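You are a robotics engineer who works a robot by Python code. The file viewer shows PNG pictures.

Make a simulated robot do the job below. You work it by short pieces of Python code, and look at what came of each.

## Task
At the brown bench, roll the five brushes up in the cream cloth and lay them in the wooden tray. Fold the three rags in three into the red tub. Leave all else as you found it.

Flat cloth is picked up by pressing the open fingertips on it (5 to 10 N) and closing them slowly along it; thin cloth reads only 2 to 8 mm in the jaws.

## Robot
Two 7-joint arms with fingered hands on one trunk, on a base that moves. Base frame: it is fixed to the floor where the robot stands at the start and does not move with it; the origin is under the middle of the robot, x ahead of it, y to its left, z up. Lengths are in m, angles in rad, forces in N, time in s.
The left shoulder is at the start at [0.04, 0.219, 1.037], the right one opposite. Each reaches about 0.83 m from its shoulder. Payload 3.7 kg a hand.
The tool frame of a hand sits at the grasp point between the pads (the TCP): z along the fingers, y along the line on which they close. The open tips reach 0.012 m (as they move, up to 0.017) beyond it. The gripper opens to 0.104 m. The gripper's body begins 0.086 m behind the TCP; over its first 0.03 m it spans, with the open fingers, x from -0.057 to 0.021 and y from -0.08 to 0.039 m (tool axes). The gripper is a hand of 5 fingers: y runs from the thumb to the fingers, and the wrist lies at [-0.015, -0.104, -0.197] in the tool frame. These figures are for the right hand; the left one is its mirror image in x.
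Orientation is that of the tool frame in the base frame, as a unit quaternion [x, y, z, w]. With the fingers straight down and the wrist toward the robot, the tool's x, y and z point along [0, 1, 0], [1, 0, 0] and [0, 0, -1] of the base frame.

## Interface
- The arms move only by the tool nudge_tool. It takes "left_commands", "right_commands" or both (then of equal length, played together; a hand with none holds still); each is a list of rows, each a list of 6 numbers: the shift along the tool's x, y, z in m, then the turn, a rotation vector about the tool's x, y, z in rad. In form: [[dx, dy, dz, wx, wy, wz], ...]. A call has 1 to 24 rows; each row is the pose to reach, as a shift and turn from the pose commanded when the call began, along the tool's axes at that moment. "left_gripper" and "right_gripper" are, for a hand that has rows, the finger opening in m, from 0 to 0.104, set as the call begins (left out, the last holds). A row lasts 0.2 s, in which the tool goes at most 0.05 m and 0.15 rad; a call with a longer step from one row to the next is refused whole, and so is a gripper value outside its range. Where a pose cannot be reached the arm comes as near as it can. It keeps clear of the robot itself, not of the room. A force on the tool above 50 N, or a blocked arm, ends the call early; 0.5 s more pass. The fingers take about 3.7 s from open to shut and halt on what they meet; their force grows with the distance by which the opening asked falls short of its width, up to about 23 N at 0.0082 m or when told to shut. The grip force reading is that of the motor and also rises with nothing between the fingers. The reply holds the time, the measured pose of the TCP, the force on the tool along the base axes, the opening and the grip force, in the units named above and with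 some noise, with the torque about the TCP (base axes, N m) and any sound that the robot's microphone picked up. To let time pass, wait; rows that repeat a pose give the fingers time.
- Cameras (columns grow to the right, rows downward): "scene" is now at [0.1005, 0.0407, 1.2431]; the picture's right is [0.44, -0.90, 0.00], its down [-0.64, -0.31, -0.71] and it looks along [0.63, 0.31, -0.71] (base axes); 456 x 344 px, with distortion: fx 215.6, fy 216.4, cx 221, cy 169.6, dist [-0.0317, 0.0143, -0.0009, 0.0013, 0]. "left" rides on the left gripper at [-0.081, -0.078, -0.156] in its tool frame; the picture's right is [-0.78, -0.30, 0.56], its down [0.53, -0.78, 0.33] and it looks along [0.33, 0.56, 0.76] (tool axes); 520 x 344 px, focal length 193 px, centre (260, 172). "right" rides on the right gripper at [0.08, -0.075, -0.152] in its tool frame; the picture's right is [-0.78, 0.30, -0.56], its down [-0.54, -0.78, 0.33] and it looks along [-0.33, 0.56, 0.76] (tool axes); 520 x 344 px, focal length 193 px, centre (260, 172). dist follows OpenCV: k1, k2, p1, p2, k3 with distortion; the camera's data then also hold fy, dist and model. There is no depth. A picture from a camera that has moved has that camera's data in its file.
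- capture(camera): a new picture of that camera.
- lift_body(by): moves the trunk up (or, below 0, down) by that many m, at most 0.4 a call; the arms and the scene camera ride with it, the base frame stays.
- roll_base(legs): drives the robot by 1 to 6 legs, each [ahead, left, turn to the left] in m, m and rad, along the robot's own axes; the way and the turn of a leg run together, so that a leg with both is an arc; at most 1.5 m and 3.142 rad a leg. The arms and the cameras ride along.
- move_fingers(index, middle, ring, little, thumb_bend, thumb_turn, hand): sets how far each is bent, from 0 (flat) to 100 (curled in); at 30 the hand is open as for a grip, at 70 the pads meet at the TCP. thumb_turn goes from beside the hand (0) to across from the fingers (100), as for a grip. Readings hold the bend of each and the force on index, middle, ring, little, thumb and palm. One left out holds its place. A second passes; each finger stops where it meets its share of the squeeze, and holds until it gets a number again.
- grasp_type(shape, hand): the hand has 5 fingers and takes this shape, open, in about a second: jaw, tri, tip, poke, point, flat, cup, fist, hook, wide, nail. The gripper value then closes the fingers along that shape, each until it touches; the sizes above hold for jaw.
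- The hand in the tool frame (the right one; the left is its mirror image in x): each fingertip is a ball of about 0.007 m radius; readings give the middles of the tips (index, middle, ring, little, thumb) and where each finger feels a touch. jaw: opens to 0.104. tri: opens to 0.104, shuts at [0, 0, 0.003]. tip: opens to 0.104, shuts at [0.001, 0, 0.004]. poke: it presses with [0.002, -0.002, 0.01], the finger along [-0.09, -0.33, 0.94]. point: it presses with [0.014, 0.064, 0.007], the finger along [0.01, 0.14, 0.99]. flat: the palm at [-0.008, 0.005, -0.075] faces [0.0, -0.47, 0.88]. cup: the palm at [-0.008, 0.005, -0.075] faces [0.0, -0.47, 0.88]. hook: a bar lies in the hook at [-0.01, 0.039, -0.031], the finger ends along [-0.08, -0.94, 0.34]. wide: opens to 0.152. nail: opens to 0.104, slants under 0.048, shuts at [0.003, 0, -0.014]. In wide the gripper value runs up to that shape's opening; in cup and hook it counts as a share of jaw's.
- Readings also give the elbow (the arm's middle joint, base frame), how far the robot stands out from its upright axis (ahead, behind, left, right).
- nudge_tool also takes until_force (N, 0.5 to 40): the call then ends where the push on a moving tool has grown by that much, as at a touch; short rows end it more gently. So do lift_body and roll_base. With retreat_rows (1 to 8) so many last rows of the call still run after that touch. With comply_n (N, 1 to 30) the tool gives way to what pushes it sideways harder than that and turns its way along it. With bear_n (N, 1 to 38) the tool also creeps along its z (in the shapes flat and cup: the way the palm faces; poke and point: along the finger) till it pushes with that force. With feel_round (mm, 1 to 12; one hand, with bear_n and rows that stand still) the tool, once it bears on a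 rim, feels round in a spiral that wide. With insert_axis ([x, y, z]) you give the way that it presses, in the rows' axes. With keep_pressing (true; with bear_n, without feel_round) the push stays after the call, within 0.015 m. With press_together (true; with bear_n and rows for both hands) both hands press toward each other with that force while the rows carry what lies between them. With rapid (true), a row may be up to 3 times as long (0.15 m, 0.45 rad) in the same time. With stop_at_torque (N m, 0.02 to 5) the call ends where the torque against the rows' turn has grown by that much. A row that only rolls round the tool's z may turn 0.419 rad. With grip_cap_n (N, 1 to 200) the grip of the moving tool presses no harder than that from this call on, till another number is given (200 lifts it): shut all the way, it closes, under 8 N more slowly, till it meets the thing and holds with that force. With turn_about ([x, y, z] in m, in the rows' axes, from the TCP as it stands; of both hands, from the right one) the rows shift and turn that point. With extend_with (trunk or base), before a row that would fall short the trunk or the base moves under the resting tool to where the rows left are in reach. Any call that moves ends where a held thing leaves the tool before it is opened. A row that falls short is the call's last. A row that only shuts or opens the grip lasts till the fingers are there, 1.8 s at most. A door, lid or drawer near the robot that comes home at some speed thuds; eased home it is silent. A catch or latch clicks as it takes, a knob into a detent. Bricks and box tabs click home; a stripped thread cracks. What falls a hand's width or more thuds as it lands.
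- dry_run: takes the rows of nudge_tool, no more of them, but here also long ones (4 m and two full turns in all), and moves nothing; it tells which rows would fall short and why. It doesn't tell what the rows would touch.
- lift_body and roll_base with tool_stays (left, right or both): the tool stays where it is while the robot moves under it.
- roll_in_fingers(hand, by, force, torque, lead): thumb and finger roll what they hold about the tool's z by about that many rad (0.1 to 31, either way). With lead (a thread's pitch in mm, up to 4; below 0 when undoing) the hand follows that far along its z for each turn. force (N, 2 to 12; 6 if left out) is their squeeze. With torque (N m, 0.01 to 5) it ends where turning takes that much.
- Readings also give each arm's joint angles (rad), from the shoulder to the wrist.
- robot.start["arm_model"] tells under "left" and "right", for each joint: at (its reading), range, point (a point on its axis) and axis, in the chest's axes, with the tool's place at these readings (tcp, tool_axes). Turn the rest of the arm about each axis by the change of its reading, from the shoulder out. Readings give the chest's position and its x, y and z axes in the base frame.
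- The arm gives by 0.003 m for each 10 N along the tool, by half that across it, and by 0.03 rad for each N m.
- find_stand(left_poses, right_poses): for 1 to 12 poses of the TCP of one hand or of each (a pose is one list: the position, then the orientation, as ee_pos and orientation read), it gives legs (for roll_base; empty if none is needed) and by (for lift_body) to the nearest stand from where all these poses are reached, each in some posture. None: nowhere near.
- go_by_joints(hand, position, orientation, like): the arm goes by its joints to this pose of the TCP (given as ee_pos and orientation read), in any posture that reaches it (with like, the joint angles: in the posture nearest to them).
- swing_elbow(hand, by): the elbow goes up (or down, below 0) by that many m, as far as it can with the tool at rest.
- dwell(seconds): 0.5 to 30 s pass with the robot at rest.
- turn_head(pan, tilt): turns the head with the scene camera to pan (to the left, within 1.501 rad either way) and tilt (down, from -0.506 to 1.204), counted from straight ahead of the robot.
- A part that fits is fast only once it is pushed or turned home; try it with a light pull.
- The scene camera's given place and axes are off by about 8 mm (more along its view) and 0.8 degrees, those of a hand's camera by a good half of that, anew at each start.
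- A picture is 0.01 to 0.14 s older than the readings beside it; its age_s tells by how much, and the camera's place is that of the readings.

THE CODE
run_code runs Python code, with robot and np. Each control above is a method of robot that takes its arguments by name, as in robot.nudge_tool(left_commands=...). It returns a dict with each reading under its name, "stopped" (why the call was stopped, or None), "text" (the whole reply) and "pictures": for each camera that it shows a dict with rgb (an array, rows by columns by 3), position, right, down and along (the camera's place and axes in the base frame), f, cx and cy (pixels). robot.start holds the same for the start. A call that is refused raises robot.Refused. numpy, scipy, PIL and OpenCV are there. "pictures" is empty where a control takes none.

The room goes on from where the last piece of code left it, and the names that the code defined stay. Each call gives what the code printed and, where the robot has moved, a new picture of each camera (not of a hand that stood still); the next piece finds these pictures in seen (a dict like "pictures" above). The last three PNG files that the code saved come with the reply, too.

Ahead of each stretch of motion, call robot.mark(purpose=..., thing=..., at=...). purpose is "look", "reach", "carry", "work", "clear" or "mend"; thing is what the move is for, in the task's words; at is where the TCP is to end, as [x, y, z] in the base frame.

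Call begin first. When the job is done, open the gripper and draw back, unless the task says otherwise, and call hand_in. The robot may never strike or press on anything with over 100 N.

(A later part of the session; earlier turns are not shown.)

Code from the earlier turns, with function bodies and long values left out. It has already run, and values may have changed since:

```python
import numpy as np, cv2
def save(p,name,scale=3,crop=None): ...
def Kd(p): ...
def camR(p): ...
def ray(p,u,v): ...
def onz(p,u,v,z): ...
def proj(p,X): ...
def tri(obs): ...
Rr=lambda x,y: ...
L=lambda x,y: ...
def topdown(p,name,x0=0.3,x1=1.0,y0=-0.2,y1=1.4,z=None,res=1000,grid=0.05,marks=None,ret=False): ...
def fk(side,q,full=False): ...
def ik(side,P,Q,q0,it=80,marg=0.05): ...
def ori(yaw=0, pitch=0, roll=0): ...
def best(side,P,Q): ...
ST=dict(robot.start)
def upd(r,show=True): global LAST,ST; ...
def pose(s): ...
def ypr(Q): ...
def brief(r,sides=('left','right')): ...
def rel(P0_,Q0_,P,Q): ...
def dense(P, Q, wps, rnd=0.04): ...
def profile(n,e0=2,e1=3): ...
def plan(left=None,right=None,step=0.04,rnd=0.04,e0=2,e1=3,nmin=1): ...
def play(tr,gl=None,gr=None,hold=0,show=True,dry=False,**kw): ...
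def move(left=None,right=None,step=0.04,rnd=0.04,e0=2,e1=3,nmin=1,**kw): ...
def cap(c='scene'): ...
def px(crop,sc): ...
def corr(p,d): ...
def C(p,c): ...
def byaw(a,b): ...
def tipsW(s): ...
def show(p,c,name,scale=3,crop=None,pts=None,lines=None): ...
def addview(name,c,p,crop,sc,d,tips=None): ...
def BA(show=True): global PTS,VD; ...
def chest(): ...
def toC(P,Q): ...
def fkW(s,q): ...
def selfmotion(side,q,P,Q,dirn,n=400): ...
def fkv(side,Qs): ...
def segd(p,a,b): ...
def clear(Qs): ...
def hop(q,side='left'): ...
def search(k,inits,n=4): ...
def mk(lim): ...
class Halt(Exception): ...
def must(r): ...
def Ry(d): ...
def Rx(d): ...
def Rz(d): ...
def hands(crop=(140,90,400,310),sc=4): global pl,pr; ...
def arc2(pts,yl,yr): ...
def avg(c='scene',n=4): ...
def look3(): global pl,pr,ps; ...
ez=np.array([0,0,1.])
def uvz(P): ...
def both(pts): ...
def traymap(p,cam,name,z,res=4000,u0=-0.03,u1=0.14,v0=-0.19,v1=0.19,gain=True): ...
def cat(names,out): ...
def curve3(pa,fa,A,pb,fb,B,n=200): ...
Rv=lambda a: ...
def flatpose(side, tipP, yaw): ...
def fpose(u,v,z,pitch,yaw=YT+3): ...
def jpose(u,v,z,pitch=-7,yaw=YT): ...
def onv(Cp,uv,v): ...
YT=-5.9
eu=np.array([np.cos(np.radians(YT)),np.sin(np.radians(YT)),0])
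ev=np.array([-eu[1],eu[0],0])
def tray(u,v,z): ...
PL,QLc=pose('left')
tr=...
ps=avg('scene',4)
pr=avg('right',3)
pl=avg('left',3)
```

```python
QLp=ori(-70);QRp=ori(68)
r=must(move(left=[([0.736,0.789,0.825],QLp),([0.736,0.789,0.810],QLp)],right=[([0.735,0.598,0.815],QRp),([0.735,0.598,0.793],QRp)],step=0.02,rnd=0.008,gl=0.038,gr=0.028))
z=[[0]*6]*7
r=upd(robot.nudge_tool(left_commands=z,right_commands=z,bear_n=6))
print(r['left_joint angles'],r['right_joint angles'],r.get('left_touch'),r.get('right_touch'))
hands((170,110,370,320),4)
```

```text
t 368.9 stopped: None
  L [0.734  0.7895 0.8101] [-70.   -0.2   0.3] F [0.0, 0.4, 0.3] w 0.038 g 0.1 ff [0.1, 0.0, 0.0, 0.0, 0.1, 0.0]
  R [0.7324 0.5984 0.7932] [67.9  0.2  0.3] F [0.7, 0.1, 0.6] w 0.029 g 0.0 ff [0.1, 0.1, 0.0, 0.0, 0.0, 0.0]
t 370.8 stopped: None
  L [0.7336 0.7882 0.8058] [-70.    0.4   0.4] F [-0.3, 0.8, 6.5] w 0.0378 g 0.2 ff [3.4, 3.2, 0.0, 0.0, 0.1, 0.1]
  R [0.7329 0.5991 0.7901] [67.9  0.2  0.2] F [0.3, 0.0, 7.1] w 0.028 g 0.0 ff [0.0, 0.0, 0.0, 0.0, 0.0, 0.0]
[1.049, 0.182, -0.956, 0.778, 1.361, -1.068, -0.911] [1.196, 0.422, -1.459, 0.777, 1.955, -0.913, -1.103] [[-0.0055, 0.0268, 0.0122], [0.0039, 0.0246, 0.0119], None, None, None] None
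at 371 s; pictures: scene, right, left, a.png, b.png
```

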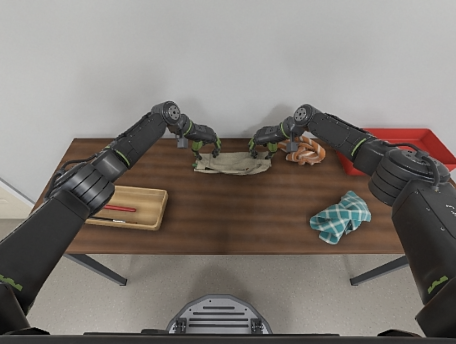

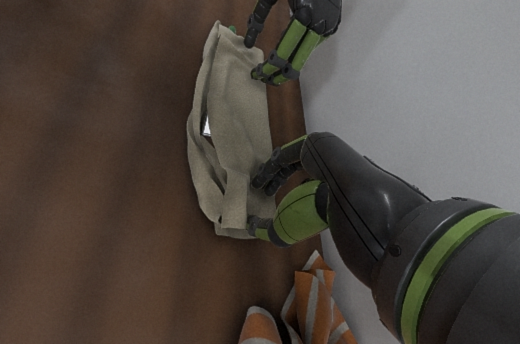

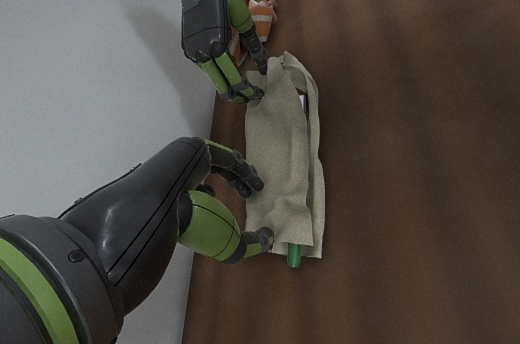

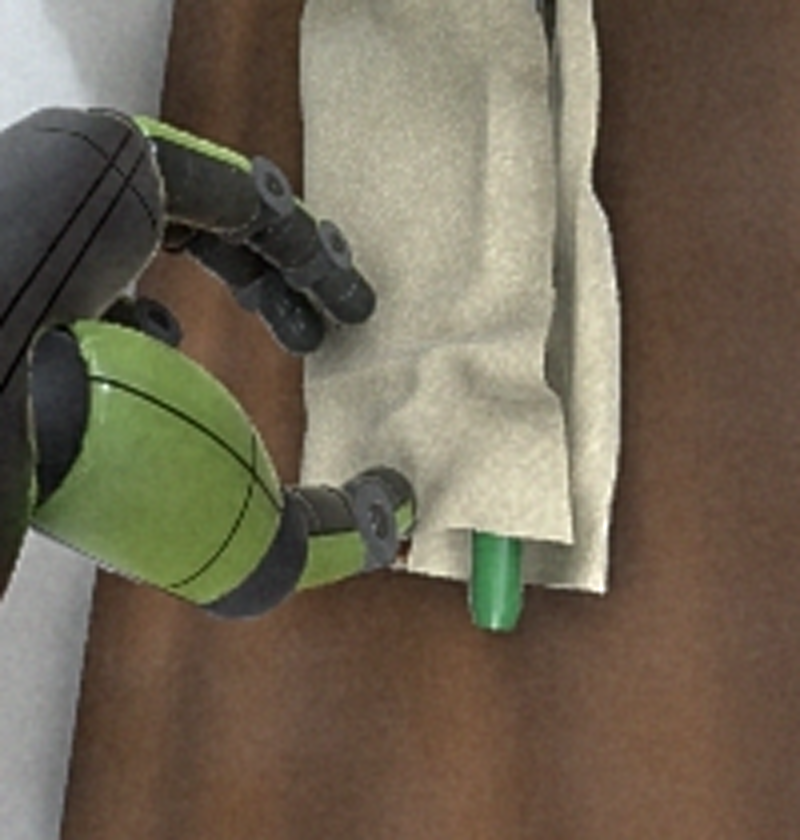

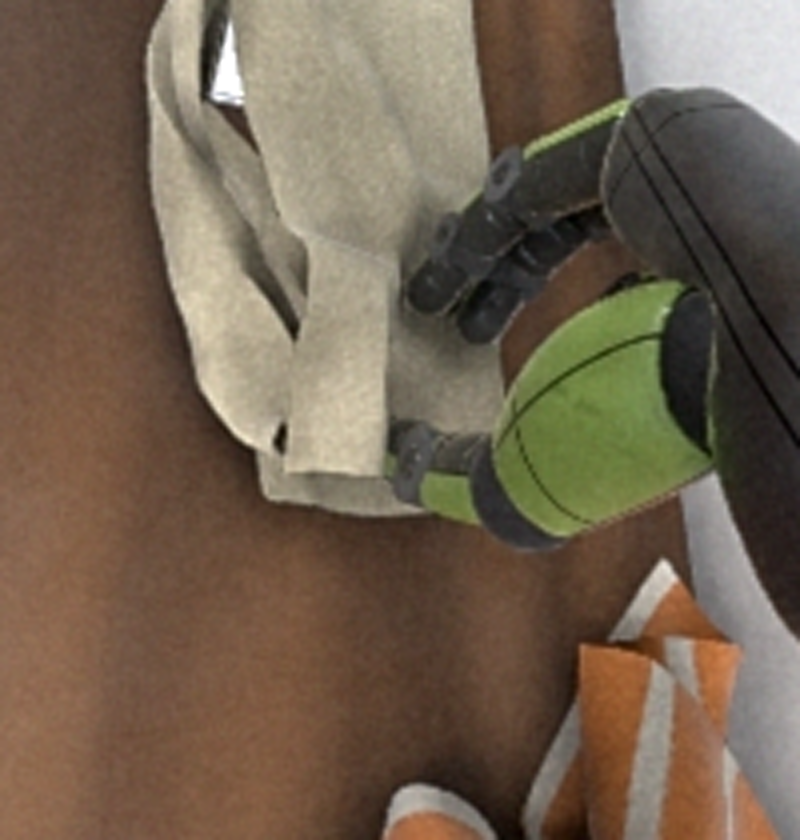

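```python
def about(P,Q,pt,Q2):
    # pose with orientation Q2 that keeps the tool point pt (tool frame) in place
    return P+Q@pt-Q2@pt,Q2
PL,QLc=pose('left')
P2,Q2=about(PL,QLc,np.array([0,0.026,0.004]),ori(-70,7))
r=move(left=[(P2-0.001*ez,Q2)],step=0.015,e0=1,e1=1,hold=1)
dl=[.003,.006,.009,.012,.015,.017,.018,.018,.018,.018];dr=[.003,.006,.009,.0115,.013,.013,.013,.013,.013,.013]
s7=np.sin(np.radians(7));c7=np.cos(np.radians(7))
r=upd(robot.nudge_tool(left_commands=[[0,d*c7,d*s7,0,0,0] for d in dl],right_commands=[[0,d,0,0,0,0] for d in dr],left_gripper=0,right_gripper=0,bear_n=6,grip_cap_n=15))
PL,QLc=pose('left');PR,QRc=pose('right')
robot.mark(purpose='mend',thing='cream cloth: lift it off the brushes',at=[0.76,0.70,0.99])
r=move(left=[(PL+[0.006,0,0.024],QLc)],right=[(PR+[0.006,0,0.036],QRc)],step=0.009,e1=2)
hands((170,90,390,320),4)
```

```text
t 372.2 stopped: None
  L [0.7338 0.7891 0.8037] [-70.2   6.6  -0.3] F [-0.3, 1.0, 9.6] w 0.0376 g 0.1 ff [0.2, 1.4, 0.0, 0.0, 2.1, 0.1]
t 374.9 stopped: None
  L [0.7402 0.7728 0.8066] [-70.2   6.8  -0.3] F [-0.2, 0.3, 7.1] w 0.0 g 15.3 ff [0.0, 5.1, 0.0, 0.0, 0.3, 0.1]
  R [0.7373 0.611  0.7904] [67.9  0.3  0.2] F [-0.5, -0.5, 5.7] w 0.0 g 14.8 ff [0.0, 0.1, 0.0, 0.1, 0.0, 0.1]
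t 376.7 stopped: None
  L [0.7458 0.774  0.8257] [-70.2   6.5  -0.3] F [0.2, 0.2, -0.2] w 0.0 g 7.3 ff [0.1, 0.1, 0.0, 0.1, 0.0, 0.0]
  R [0.7438 0.6106 0.8239] [67.7  0.1  0.2] F [0.8, -0.1, 0.6] w 0.0 g 15.4 ff [0.1, 0.0, 0.1, 0.0, 0.0, 0.0]
at 377 s; pictures: scene, right, left, a.png, b.png
```

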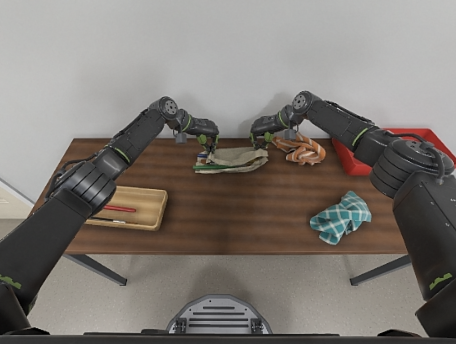

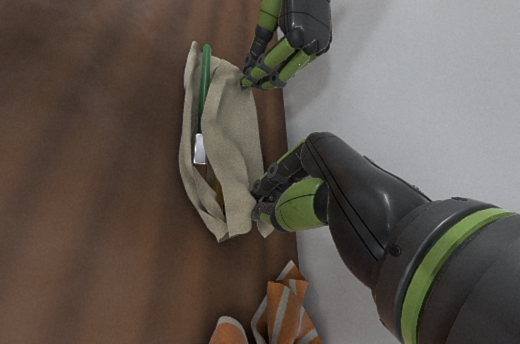

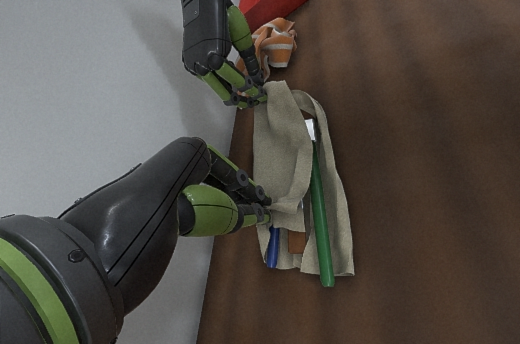

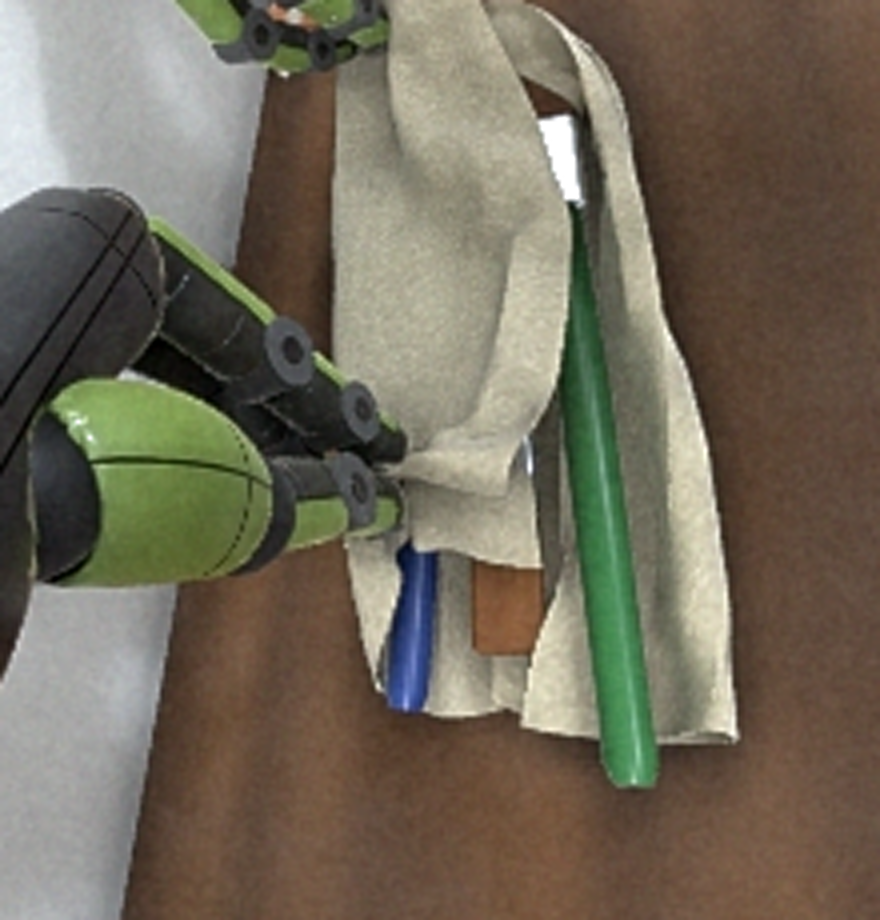

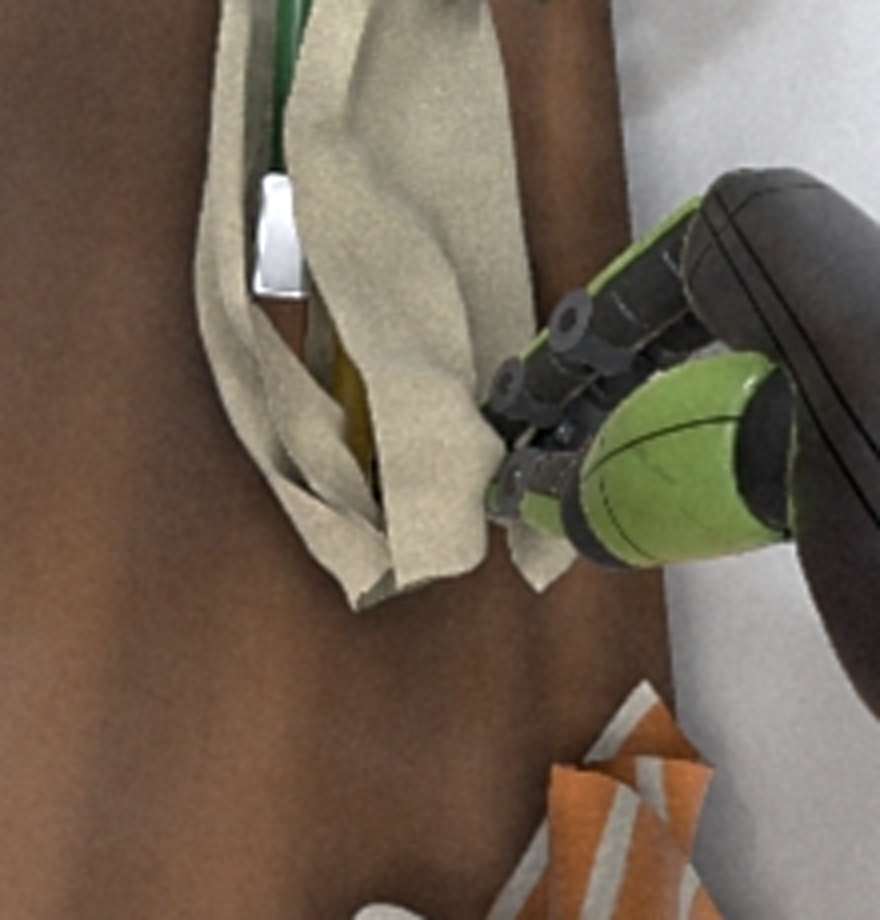

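```python
PL,QLc=pose('left');PR,QRc=pose('right')
QL1=ori(-70,3)
r=move(left=[([0.762,0.774,0.87],QL1),([0.768,0.774,0.915],QL1)],right=[([0.760,0.612,0.845],QRc),([0.766,0.615,0.875],QRc)],step=0.011,rnd=0.02)
hands((170,90,390,330),4)
```

```text
t 379.8 stopped: None
  L [0.7681 0.7736 0.915 ] [-69.8   3.2   0.1] F [-0.1, 0.2, -0.3] w 0.0 g 6.4 ff [0.1, 0.0, 0.0, 0.1, 0.0, 0.0]
  R [0.7652 0.6141 0.8742] [67.9  0.1  0.2] F [0.6, 0.0, 0.4] w 0.0 g 14.8 ff [0.1, 0.0, 0.1, 0.0, 0.0, 0.1]
at 380 s; pictures: scene, right, left, a.png, b.png
```

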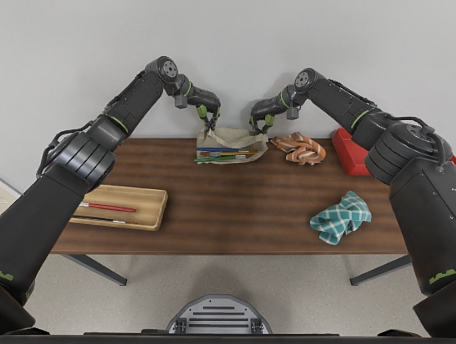

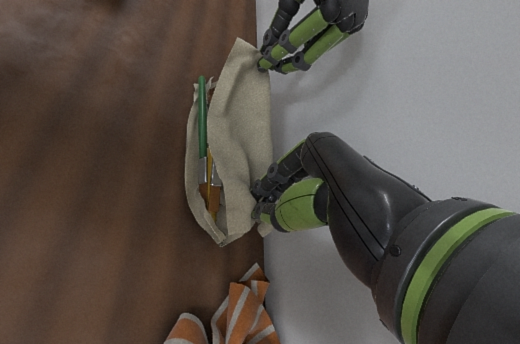

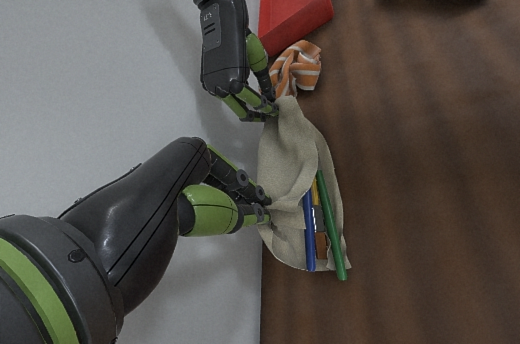

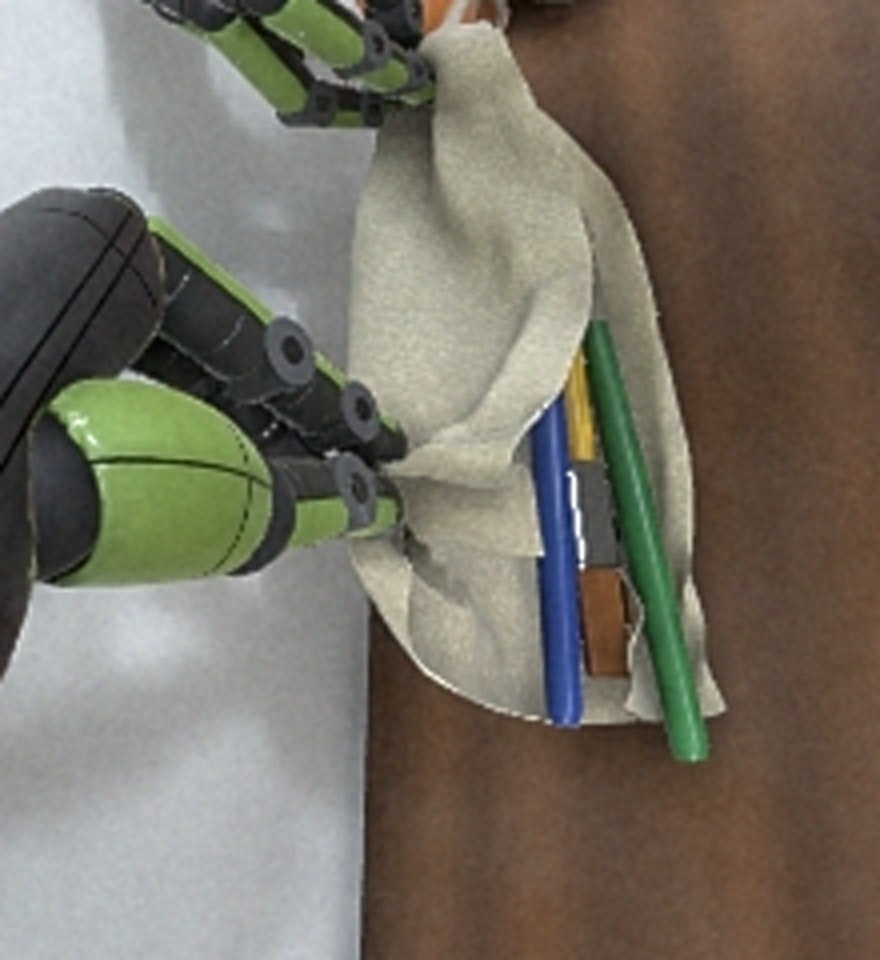

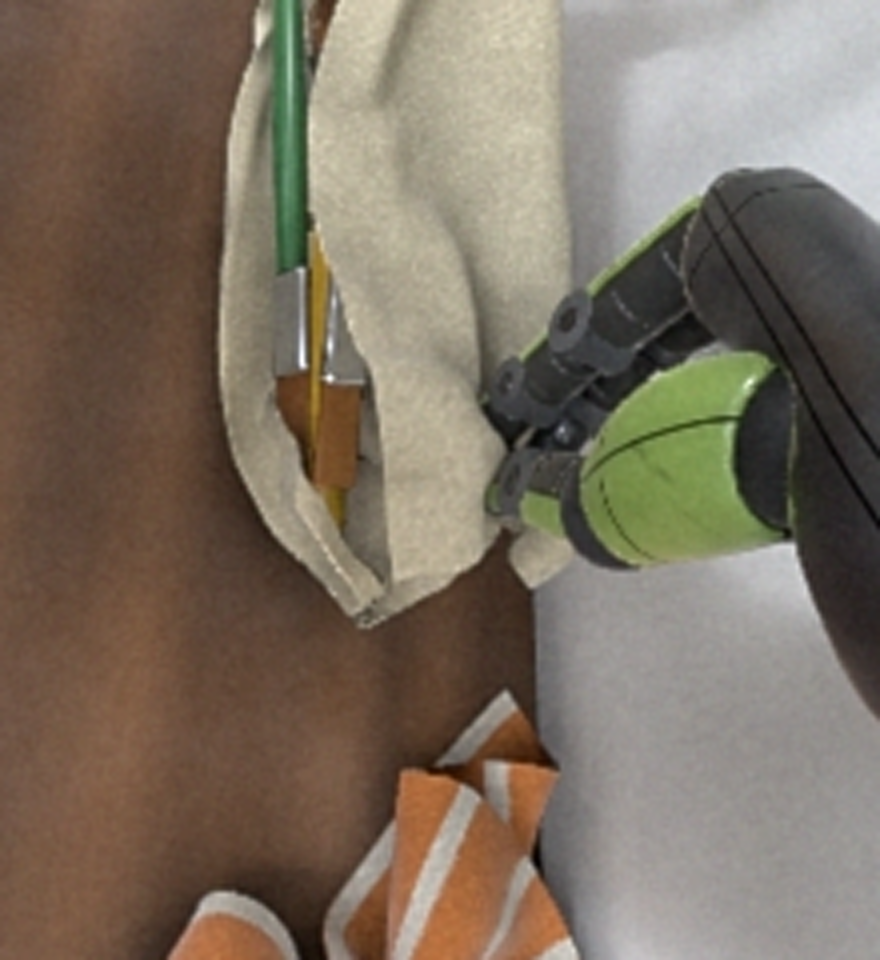

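```python
PL,QLc=pose('left');PR,QRc=pose('right')
r=move(left=[(PL+[0.003,0,0.04],QLc)],right=[(PR+[0.003,0,0.04],QRc)],step=0.009)
hands((170,90,390,330),4)
ps=avg('scene',5);show(ps,'scene','c.png',9,(180,90,300,180))
```

```text
t 381.5 stopped: None
  L [0.7715 0.774  0.9548] [-69.8   3.2   0.1] F [-0.1, 0.4, -0.3] w 0.0 g 6.6 ff [0.1, 0.0, 0.0, 0.0, 0.0, 0.1]
  R [0.7676 0.6147 0.9147] [68.  -0.   0.2] F [0.6, 0.2, 0.5] w 0.0 g 15.0 ff [0.1, 0.0, 0.1, 0.0, 0.1, 0.1]
at 382 s; pictures: scene, right, left, a.png, b.png, c.png
```

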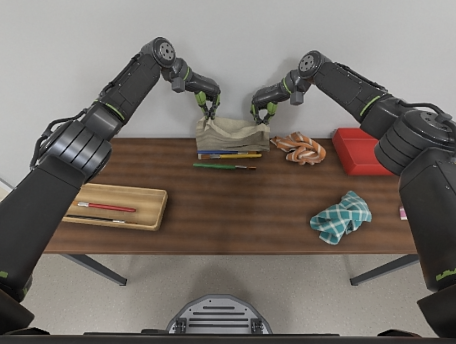

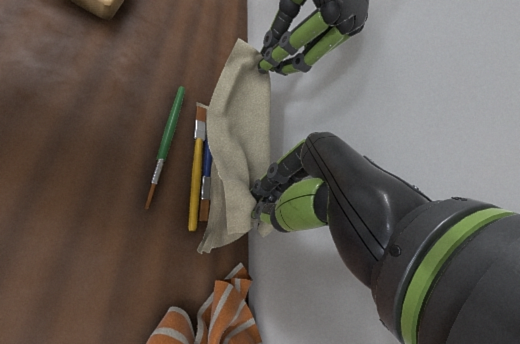

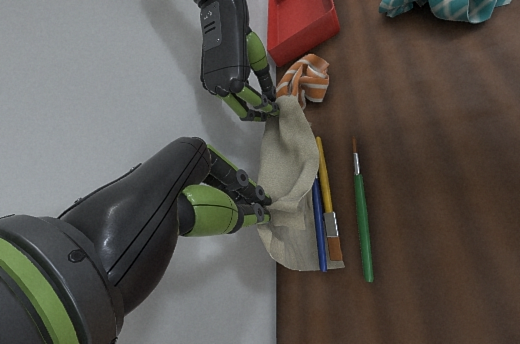

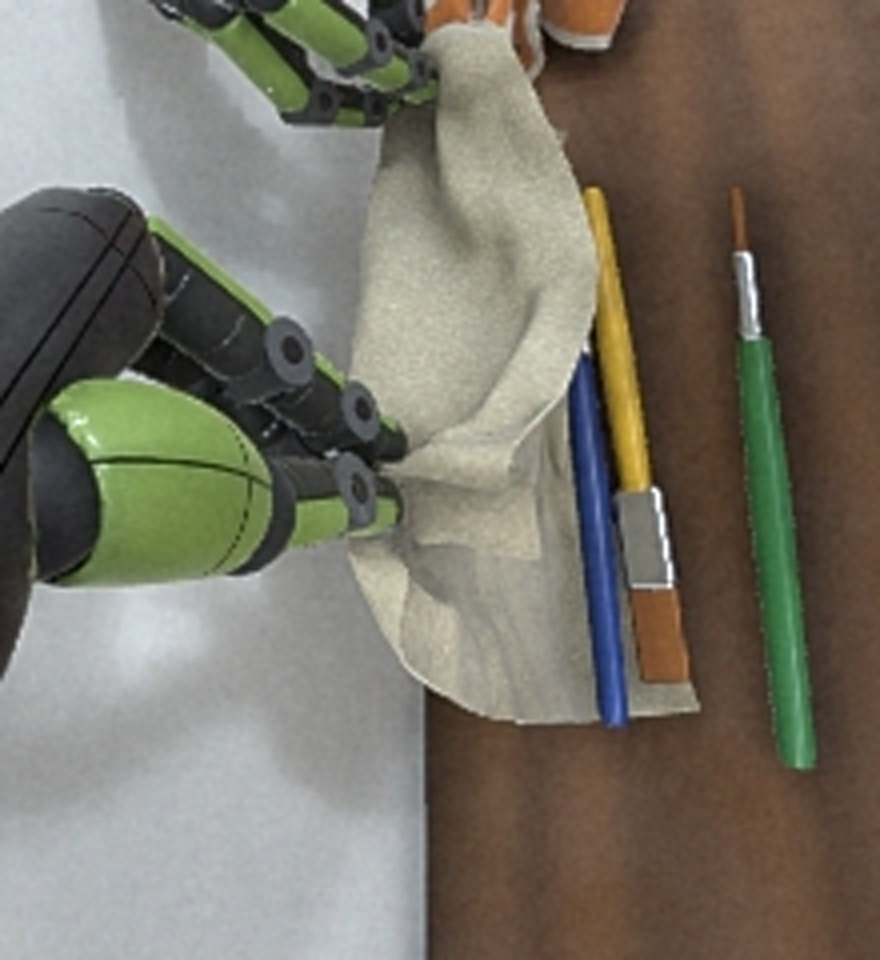

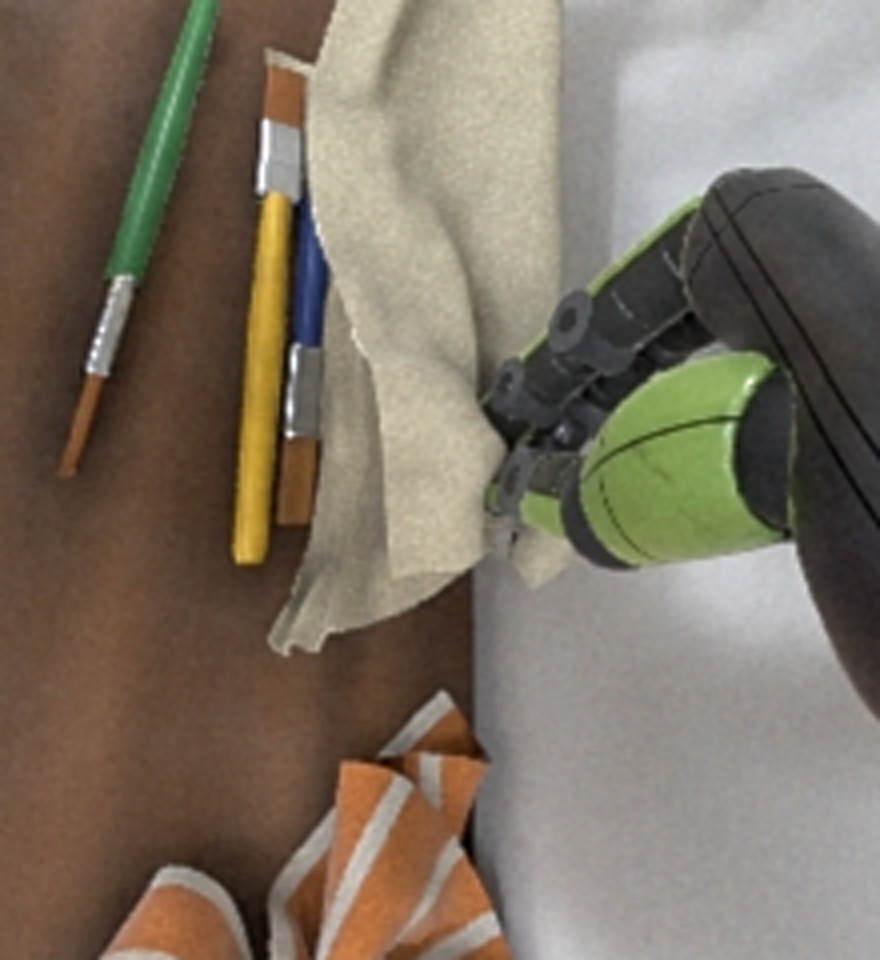

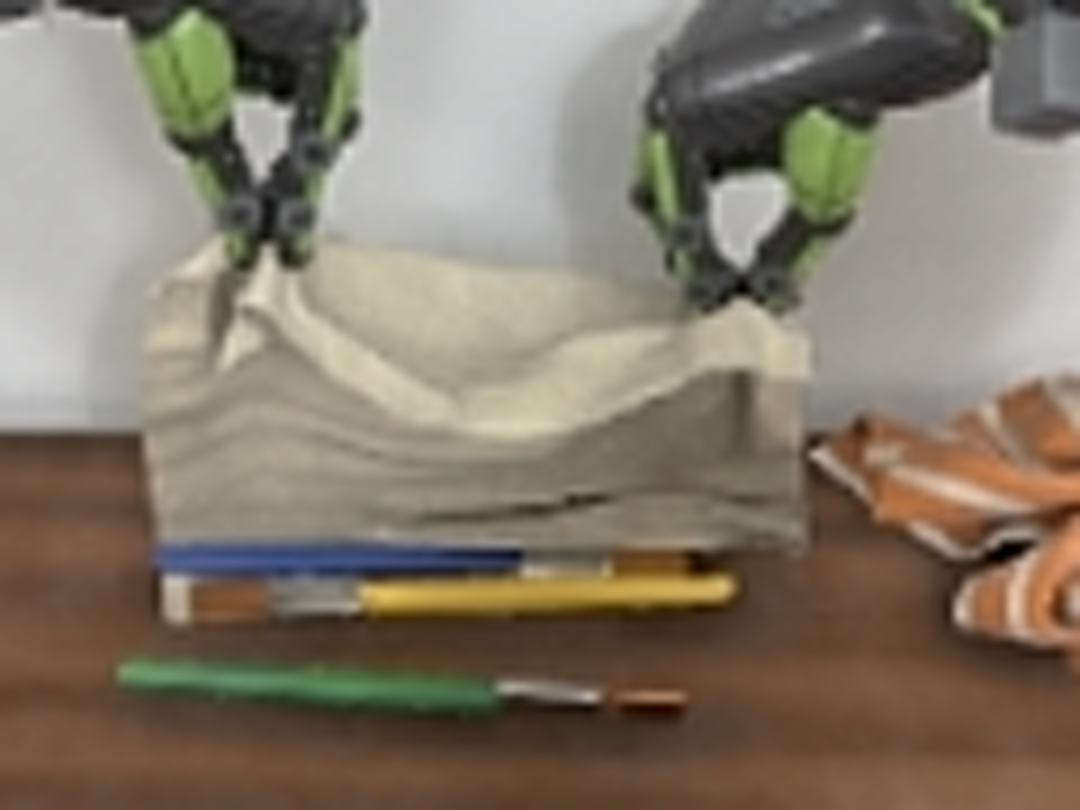

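```python
robot.mark(purpose='mend',thing='cream cloth: lay it flat in front of the brushes',at=[0.48,0.70,0.80])
QL=ori(-90);QR=ori(90)
wl=[([0.772,0.776,1.02],ori(-70,3)),([0.72,0.778,1.025],ori(-75)),([0.672,0.780,0.985],ori(-80)),([0.60,0.780,0.90],Ry(12)@ori(-84)),([0.52,0.780,0.84],Ry(25)@ori(-86))]
wr=[([0.769,0.616,0.98],ori(68)),([0.722,0.617,0.985],ori(73)),([0.675,0.618,0.945],ori(78)),([0.615,0.619,0.875],Ry(12)@ori(82)),([0.553,0.619,0.83],Ry(25)@ori(84))]
tr=plan(left=wl,right=wr,step=0.028,rnd=0.03)
play(tr,dry=True)
r=must(play(tr))
ps=avg('scene',4);topdown(C(ps,'scene'),'c.png',0.38,0.84,0.46,0.94,res=2200)
hands((120,60,400,330),3)
```

```text
16 rows; dry: every row is in reach
left fingertips at the last pose, as now bent (base frame): [[0.509, 0.775, 0.841], [0.527, 0.781, 0.834], [0.57, 0.785, 0.89], [0.582, 0.787, 0.889], [0.514, 0.787, 0.838]]
right fingertips at the last pose, as now bent (base frame): [[0.545, 0.622, 0.828], [0.562, 0.622, 0.821], [0.604, 0.613, 0.878], [0.616, 0.609, 0.877], [0.553, 0.611, 0.825]]
t 386.3 stopped: None
  L [0.5199 0.7793 0.8413] [-85.2  -1.9 -25.2] F [-0.2, 1.0, 0.1] w 0.0 g 6.4 ff [0.0, 0.0, 0.0, 0.0, 0.1, 0.0]
  R [0.5539 0.6199 0.8288] [83.3 -2.6 24.7] F [-0.1, 0.1, 0.4] w 0.0 g 15.1 ff [0.0, 0.1, 0.1, 0.0, 0.0, 0.1]
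at 386 s; pictures: scene, right, left, c.png, a.png, b.png
```

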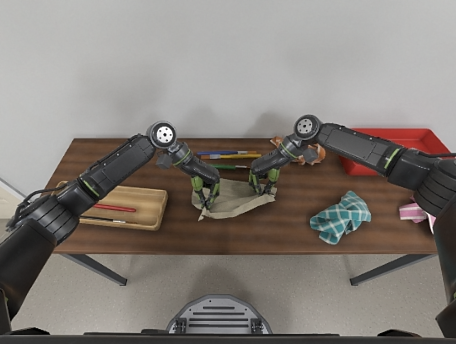

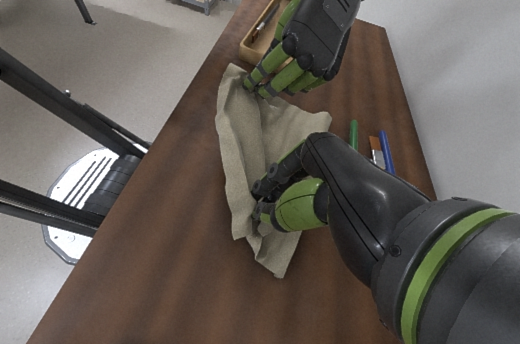

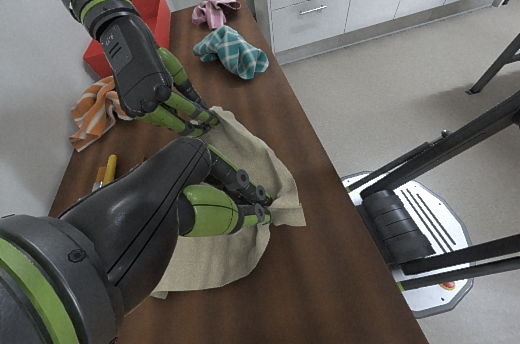

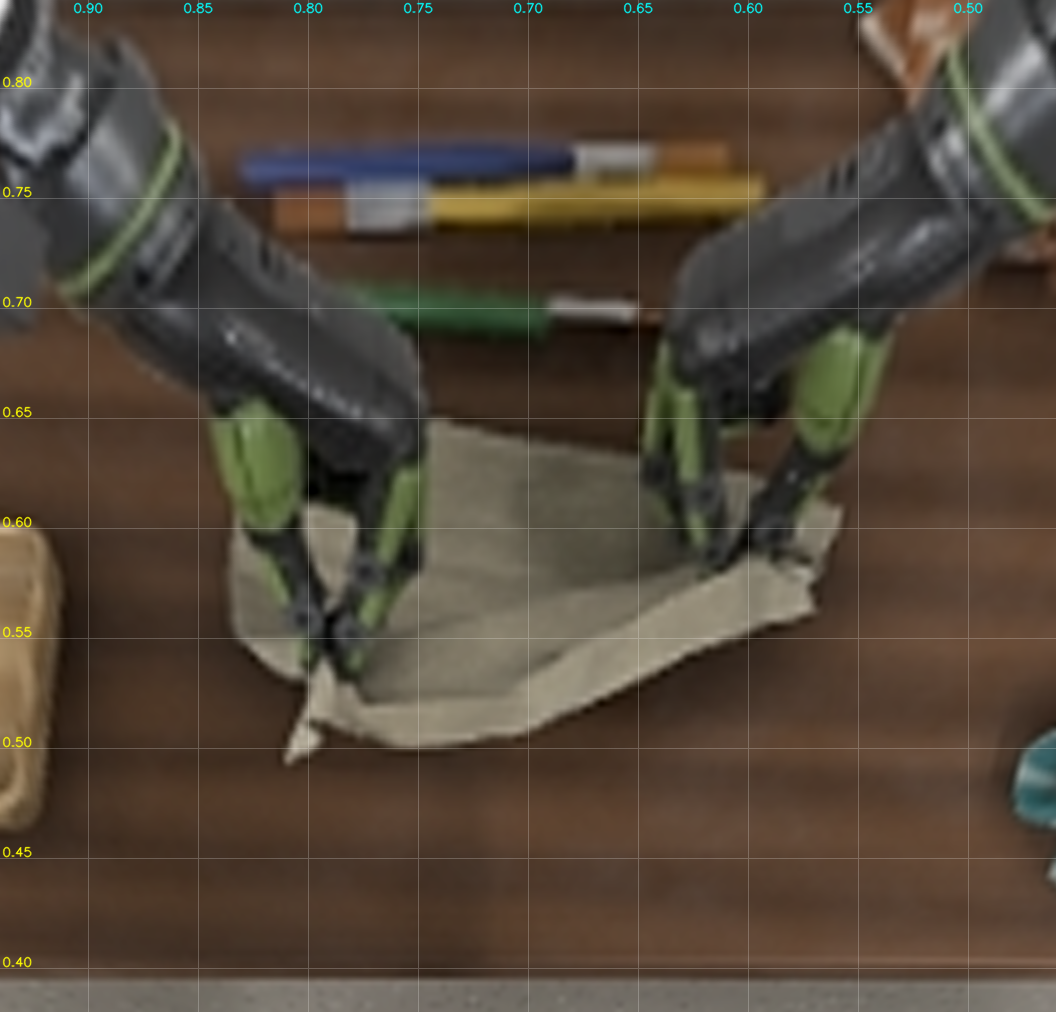

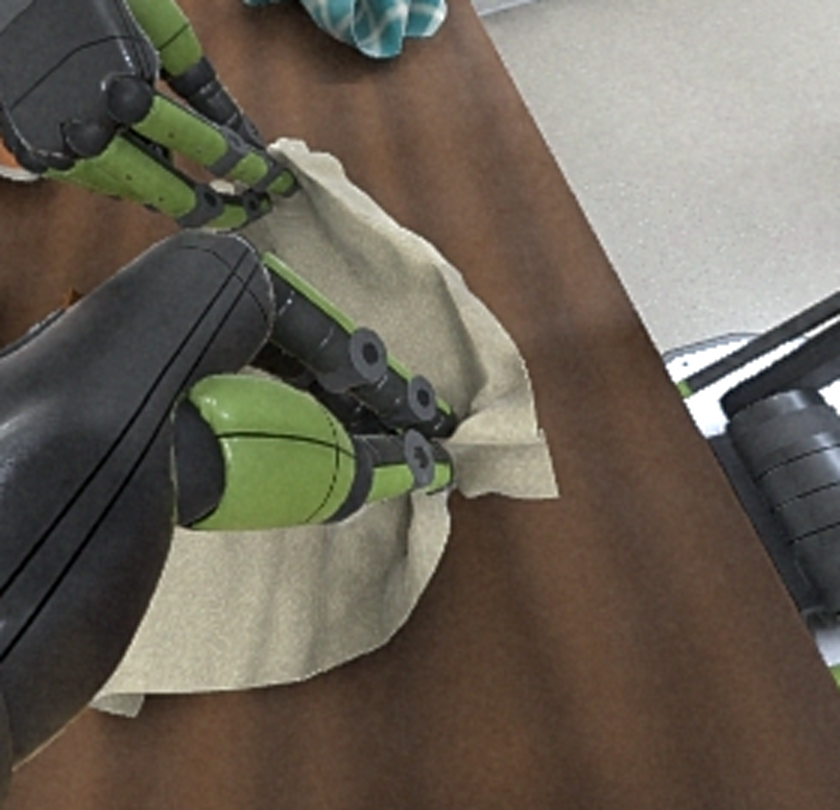

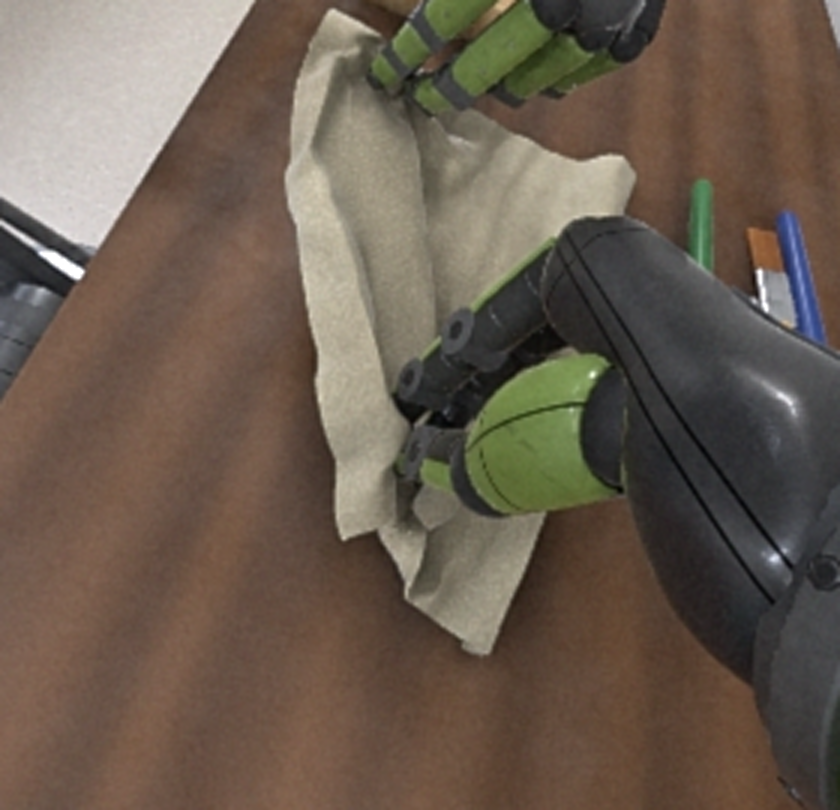

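```python
import inspect
print(pose('left'),pose('right'))
p=avg('scene',4)
show(p,'scene','s.png',scale=2.5)
hands()
```

```text
(array([0.5199, 0.7793, 0.8413]), array([[ 0.9013,  0.0691, -0.4276],
       [ 0.0752, -0.9972, -0.0026],
       [-0.4265, -0.0299, -0.904 ]])) (array([0.5539, 0.6199, 0.8288]), array([[-0.9021,  0.0971, -0.4204],
       [ 0.1057,  0.9944,  0.0029],
       [ 0.4184, -0.0419, -0.9073]]))
at 386 s; pictures: s.png, a.png, b.png
```

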